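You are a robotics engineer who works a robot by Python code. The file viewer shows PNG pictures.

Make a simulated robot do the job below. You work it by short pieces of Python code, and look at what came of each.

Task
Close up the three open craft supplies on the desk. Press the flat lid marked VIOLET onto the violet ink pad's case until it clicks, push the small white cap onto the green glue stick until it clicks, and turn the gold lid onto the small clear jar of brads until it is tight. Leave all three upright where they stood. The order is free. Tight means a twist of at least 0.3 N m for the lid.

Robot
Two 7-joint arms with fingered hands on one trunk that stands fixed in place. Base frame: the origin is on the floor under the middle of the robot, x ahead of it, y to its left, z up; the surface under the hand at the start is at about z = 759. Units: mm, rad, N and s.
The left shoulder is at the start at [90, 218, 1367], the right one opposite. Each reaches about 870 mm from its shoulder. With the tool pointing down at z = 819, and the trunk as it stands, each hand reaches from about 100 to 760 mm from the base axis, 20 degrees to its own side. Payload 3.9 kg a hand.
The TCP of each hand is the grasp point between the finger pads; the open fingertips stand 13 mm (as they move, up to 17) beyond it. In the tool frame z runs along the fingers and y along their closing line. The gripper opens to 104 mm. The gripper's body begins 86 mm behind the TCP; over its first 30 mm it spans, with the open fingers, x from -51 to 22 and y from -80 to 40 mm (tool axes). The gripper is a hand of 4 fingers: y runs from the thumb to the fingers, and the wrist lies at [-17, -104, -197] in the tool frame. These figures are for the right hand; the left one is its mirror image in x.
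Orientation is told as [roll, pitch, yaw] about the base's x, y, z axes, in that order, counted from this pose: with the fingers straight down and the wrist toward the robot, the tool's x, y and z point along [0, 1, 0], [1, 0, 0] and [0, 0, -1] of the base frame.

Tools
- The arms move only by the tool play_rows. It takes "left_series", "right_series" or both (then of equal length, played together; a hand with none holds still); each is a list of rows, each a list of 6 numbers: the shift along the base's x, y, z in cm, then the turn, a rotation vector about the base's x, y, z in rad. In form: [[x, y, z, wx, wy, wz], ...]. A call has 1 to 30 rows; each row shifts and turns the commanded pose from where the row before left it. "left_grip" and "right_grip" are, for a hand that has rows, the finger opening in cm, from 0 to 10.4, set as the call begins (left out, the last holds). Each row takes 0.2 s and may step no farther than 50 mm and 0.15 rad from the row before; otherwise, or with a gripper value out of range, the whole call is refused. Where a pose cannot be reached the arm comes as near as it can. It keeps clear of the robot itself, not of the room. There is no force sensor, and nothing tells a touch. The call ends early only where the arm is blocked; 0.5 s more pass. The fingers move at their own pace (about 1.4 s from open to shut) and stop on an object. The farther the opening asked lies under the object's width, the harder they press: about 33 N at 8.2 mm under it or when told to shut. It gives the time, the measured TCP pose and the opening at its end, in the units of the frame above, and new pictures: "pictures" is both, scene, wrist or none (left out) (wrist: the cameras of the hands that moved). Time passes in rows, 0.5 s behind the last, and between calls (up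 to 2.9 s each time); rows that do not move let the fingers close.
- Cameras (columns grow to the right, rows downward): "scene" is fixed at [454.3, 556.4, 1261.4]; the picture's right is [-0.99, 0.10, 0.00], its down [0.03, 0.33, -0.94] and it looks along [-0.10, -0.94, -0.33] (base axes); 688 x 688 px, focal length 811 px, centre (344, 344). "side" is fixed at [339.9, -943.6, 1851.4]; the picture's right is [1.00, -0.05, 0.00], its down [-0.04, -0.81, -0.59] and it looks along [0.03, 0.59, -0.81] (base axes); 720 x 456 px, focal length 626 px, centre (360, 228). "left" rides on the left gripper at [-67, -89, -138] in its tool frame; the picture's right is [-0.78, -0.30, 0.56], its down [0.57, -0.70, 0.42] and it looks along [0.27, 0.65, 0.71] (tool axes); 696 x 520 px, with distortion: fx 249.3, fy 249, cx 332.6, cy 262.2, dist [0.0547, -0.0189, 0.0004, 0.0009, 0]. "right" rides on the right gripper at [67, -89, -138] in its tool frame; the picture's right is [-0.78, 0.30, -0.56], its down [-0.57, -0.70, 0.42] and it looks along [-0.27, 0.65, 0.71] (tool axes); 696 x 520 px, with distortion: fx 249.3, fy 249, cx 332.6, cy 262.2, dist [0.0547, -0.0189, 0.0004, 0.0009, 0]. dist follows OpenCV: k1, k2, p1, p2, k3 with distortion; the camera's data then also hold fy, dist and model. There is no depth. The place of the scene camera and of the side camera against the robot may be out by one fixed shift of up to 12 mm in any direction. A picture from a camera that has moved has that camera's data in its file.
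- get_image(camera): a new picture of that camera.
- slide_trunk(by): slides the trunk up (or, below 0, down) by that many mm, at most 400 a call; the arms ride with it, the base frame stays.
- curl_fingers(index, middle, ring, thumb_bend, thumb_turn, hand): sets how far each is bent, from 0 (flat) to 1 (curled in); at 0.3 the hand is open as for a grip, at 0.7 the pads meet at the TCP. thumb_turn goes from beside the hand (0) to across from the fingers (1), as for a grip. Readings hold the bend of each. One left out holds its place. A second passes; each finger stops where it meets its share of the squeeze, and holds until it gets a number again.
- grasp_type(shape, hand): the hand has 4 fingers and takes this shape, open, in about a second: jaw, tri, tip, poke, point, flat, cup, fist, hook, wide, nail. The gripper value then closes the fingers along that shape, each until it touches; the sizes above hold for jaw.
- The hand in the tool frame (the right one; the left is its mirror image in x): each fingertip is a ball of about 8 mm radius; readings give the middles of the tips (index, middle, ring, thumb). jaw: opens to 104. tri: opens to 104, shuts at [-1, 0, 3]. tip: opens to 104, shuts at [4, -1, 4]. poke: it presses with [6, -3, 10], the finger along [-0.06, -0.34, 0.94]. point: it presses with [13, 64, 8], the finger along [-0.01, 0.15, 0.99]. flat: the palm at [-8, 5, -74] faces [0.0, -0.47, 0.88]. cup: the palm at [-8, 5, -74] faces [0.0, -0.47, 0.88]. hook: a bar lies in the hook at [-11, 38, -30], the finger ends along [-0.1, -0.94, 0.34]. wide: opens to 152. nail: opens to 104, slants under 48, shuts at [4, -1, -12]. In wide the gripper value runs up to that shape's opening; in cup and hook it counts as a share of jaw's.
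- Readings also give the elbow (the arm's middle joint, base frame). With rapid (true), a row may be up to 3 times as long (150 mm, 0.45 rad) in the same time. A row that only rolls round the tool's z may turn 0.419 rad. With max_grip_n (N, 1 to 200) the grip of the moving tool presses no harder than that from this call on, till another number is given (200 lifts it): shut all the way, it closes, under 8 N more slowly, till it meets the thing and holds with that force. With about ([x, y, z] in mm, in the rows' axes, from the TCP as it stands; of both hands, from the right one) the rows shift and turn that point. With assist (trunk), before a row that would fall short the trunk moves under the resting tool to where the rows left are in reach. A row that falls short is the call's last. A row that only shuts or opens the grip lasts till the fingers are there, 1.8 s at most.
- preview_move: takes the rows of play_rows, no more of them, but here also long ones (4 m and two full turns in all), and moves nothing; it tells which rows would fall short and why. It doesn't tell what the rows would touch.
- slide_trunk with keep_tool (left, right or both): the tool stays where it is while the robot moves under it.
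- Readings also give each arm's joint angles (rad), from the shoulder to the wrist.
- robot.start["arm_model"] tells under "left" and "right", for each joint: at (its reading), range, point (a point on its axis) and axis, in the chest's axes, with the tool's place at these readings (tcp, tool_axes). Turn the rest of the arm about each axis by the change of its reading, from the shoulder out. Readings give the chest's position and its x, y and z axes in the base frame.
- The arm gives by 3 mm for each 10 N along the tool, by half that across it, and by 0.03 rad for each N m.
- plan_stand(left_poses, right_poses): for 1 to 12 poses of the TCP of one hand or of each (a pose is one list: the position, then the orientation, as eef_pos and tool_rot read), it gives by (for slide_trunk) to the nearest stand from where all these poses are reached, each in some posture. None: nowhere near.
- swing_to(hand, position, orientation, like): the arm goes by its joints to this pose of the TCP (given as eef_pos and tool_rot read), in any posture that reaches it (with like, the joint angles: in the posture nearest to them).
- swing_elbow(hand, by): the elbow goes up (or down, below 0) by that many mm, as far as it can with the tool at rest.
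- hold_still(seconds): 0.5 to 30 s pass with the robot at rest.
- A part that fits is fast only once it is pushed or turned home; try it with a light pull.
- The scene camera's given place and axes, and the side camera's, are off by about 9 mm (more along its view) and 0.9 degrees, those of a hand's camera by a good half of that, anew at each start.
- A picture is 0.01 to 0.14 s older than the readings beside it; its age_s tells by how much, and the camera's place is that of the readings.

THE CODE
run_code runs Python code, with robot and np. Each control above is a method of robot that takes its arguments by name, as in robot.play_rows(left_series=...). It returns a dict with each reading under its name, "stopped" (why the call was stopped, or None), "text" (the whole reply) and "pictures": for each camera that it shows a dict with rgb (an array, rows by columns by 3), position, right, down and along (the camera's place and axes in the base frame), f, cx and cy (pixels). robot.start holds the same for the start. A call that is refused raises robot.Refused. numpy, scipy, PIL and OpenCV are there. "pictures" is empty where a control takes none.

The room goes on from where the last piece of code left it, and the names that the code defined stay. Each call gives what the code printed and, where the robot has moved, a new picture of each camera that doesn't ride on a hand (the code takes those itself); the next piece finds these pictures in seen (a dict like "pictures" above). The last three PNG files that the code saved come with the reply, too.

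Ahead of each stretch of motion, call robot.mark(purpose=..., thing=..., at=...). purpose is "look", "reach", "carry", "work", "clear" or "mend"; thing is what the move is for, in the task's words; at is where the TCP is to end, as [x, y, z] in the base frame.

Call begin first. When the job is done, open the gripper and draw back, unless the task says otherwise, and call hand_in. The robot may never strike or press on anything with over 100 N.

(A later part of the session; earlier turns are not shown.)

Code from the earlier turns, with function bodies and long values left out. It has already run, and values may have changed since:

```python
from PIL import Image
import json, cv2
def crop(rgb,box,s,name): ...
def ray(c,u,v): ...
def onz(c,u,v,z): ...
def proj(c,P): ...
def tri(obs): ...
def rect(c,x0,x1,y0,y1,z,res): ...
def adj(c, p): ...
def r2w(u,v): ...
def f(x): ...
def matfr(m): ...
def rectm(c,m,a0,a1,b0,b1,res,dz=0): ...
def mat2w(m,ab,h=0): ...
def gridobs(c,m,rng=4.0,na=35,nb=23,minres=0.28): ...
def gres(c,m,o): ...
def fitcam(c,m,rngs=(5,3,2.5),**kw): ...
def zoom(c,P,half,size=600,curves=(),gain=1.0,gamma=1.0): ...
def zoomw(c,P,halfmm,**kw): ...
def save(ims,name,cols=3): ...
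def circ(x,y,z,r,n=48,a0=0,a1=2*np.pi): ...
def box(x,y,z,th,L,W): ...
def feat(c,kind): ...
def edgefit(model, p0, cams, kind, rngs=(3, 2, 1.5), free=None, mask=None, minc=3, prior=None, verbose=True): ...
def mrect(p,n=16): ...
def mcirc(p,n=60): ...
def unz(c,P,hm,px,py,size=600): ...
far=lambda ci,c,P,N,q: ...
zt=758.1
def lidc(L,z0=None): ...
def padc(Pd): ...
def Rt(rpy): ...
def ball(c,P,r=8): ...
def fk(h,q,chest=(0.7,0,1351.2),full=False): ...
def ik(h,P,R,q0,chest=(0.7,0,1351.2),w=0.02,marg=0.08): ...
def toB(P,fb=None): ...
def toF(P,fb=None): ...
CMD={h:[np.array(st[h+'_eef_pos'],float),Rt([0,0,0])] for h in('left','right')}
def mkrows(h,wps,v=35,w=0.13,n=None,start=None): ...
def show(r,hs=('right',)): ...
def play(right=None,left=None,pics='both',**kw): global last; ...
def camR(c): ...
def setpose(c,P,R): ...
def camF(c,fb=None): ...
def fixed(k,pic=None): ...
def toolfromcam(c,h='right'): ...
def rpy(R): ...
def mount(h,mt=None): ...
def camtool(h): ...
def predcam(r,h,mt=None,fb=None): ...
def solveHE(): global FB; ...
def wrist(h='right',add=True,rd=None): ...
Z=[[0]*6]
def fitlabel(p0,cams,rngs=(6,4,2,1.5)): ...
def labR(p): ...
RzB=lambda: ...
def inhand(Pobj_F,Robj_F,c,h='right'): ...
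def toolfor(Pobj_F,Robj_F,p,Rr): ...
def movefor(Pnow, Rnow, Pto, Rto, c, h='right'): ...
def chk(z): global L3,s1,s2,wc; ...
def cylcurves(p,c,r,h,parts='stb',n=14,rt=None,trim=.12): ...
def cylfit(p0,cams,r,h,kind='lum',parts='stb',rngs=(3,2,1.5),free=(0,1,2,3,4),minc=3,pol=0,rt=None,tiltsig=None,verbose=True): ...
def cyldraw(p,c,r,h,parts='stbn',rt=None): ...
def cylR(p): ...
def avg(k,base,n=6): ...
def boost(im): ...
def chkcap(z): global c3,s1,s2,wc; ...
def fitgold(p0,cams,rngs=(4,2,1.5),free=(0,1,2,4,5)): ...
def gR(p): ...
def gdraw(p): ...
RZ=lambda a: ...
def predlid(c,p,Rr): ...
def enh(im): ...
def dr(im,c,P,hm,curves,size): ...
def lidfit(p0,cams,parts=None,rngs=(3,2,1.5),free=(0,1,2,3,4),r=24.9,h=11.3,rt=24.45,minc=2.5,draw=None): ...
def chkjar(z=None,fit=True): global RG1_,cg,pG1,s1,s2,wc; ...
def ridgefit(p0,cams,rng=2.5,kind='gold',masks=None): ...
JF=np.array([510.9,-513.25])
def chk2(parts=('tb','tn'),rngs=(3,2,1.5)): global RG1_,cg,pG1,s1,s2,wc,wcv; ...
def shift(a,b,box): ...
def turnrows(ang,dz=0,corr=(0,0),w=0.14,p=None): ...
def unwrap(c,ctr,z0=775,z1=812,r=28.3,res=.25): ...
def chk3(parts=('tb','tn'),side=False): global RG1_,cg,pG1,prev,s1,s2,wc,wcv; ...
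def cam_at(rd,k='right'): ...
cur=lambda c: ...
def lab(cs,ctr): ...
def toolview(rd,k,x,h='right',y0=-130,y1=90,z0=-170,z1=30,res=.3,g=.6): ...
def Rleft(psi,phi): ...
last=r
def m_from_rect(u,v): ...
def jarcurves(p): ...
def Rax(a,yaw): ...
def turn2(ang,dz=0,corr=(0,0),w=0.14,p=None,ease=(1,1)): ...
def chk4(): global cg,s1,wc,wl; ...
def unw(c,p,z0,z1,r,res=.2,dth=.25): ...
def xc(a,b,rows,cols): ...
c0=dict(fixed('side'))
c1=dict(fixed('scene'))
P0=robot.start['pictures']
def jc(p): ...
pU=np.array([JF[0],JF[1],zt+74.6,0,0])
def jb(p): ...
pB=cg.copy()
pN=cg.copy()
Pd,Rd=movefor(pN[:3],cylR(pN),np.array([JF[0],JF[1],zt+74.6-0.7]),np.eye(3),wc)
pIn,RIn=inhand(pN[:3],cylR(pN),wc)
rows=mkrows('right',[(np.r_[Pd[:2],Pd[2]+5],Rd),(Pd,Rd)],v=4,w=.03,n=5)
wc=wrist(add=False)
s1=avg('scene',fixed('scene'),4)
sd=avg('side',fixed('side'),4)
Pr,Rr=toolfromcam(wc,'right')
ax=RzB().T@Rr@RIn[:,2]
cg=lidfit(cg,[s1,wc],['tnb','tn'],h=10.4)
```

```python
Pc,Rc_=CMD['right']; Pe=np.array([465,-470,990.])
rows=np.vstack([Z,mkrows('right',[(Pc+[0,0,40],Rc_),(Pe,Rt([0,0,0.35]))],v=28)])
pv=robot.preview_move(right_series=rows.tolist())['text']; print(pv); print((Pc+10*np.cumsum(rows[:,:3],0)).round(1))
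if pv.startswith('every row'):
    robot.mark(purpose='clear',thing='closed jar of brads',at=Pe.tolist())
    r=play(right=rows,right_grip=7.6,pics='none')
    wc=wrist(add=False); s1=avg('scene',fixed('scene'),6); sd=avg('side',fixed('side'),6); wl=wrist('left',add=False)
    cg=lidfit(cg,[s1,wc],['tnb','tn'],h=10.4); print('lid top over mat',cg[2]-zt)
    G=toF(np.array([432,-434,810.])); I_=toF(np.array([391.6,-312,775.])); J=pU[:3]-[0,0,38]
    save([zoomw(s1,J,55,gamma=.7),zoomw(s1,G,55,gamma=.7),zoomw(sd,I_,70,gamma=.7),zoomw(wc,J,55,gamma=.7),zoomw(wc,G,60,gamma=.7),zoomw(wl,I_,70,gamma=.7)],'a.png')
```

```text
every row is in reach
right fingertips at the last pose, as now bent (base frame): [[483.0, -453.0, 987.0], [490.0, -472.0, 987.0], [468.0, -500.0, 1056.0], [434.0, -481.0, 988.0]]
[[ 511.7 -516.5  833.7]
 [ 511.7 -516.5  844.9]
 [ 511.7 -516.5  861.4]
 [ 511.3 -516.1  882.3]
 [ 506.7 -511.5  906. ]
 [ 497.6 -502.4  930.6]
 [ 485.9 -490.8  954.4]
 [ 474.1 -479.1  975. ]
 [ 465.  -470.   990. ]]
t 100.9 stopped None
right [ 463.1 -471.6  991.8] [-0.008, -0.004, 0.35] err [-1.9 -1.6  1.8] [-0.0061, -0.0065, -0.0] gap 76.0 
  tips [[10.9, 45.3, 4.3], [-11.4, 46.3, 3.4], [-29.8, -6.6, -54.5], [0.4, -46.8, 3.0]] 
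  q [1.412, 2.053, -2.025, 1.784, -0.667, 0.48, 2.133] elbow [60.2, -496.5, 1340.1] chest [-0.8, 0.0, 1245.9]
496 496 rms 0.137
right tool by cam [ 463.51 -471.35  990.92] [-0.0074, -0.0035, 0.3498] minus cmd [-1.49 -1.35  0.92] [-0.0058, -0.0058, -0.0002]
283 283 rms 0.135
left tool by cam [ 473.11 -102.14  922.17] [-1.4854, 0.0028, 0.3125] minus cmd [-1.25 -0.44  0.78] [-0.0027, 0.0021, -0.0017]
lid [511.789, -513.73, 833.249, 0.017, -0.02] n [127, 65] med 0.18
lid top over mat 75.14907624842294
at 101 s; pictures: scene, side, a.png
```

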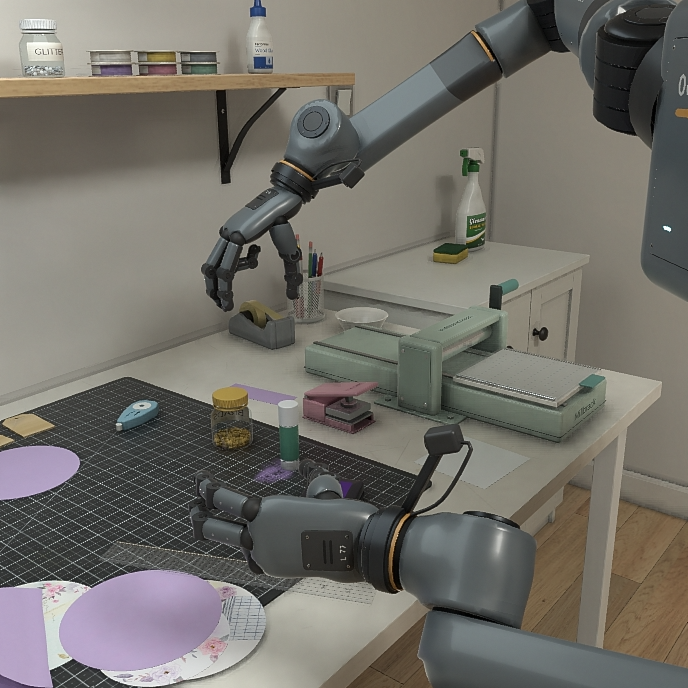

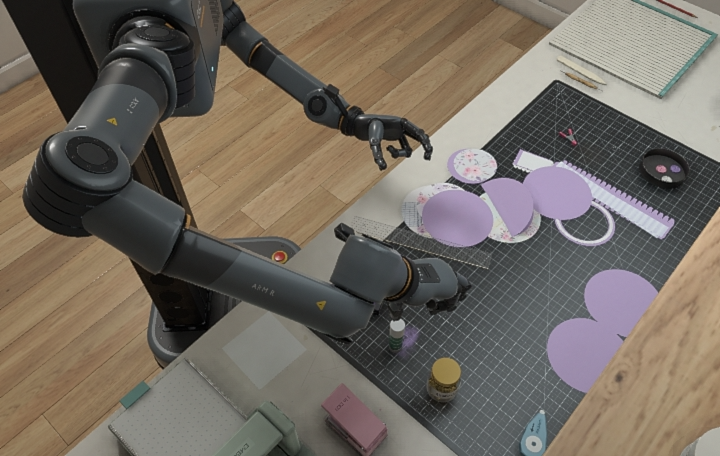

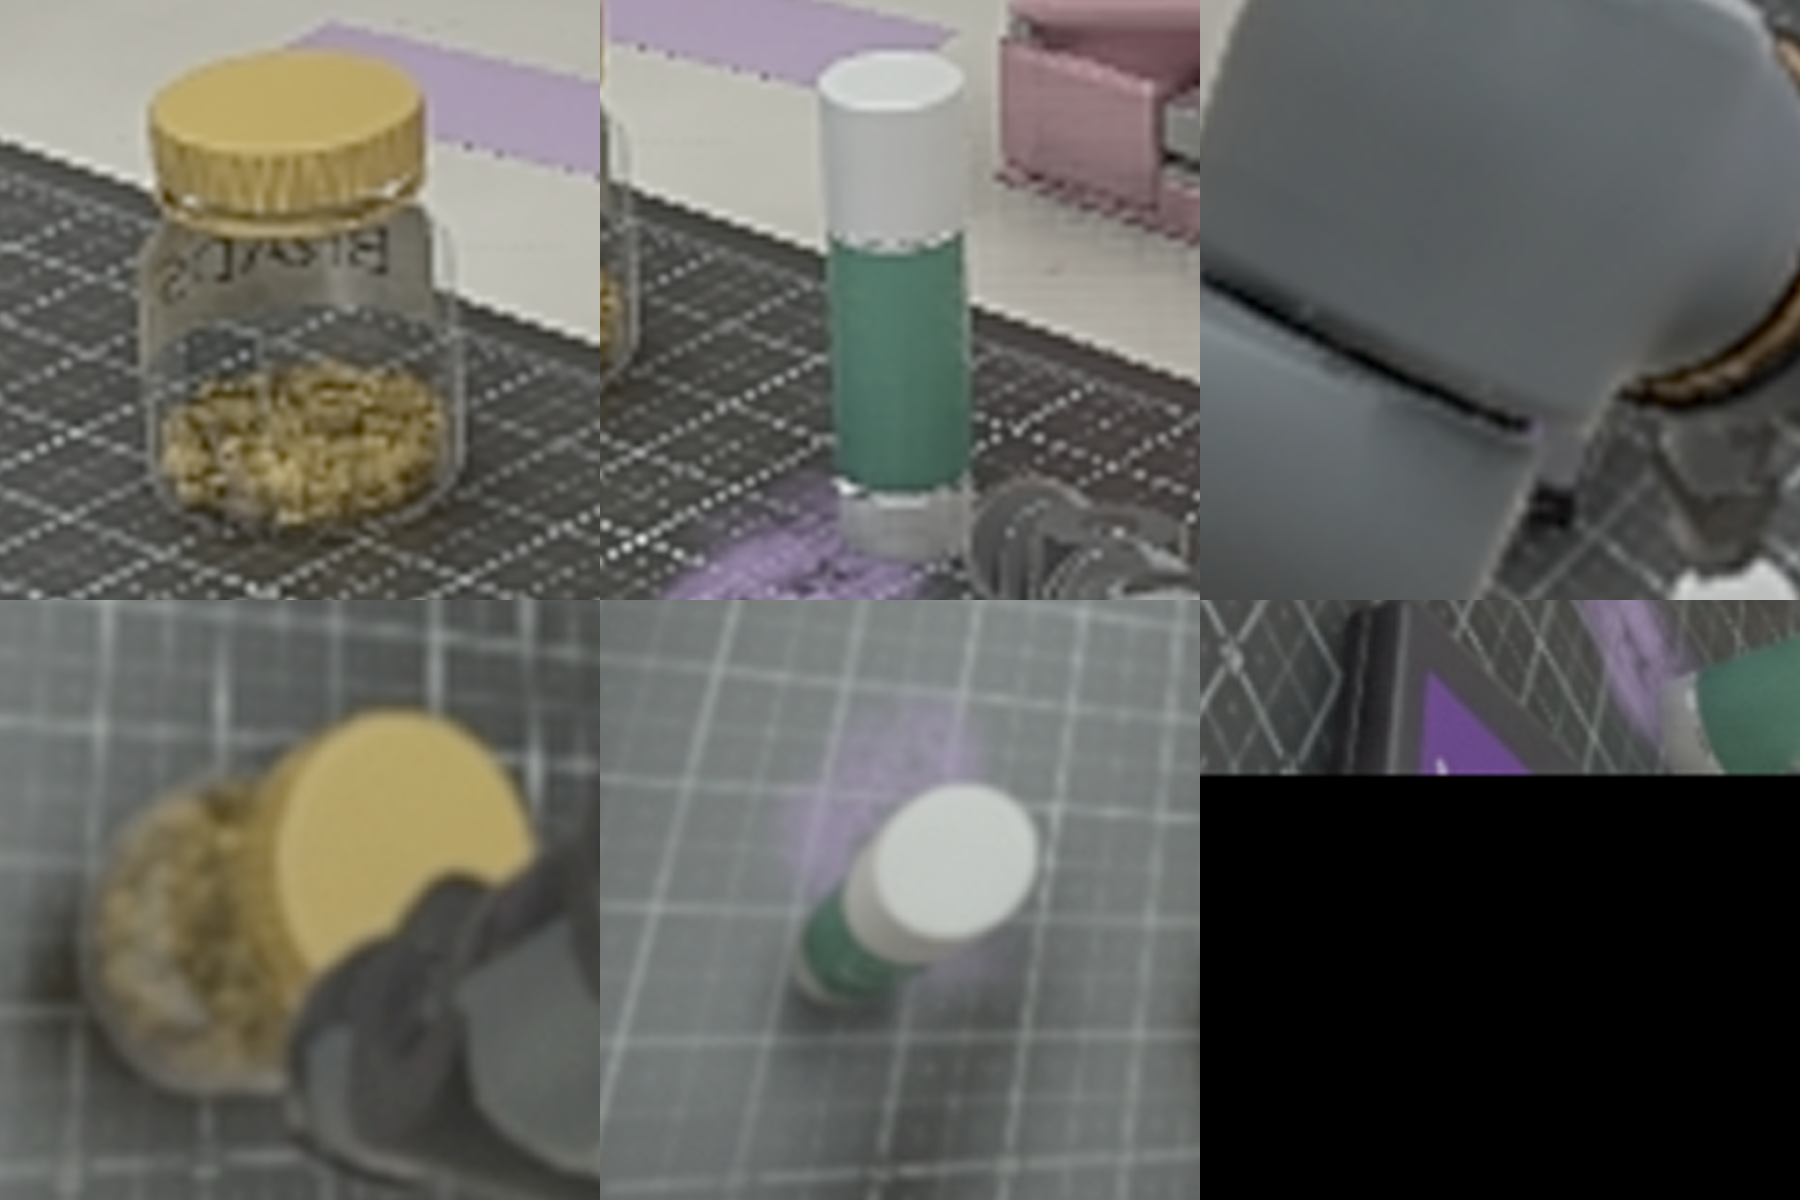

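```python
save([zoomw(wc,I_,75,gamma=.7),cv2.resize(wc['rgb'],(803,600))[:,100:700]],'a.png',2)
Image.fromarray(np.hstack([P0['scene']['rgb'],s1['rgb'].astype(np.uint8)])).save('b.png')
Image.fromarray(np.hstack([P0['side']['rgb'],sd['rgb'].astype(np.uint8)])).save('c.png')
```

```text
at 101 s; pictures: a.png, b.png, c.png
```

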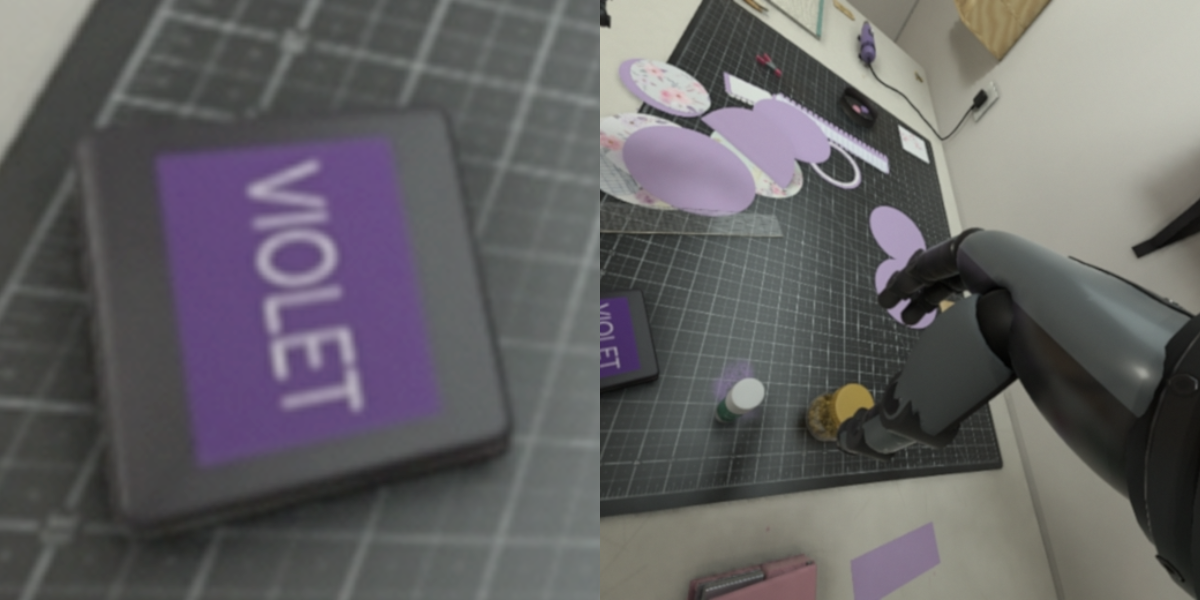

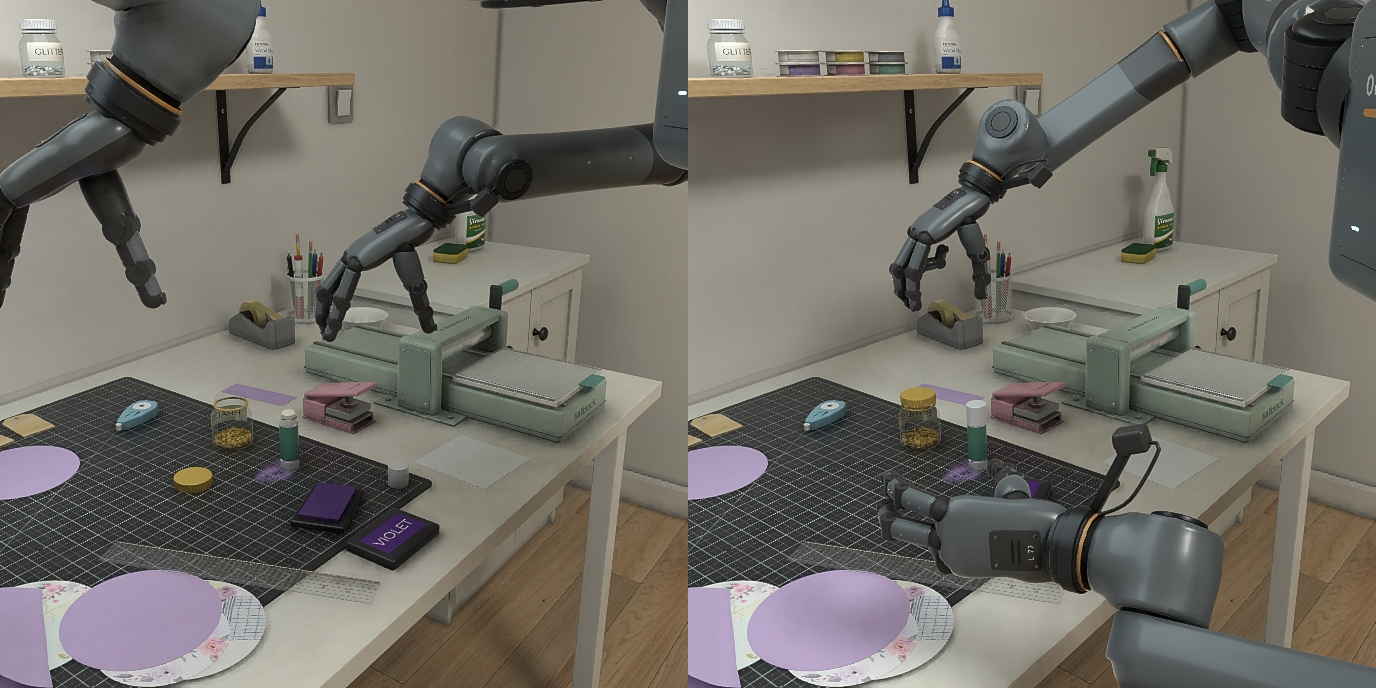

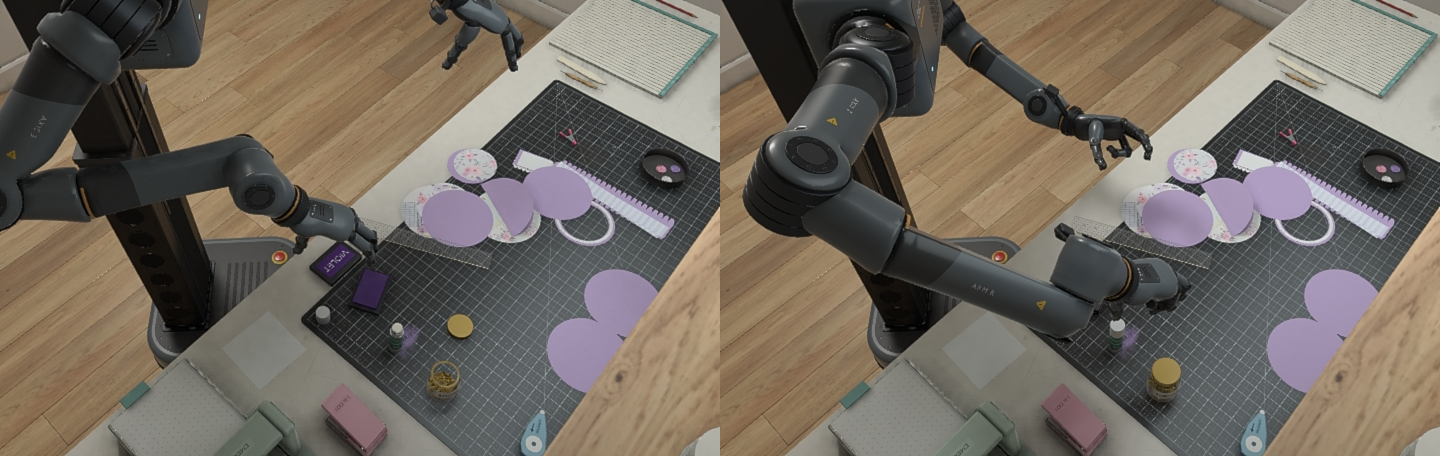

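Request:
hand_in()

```text
Handed in.
```

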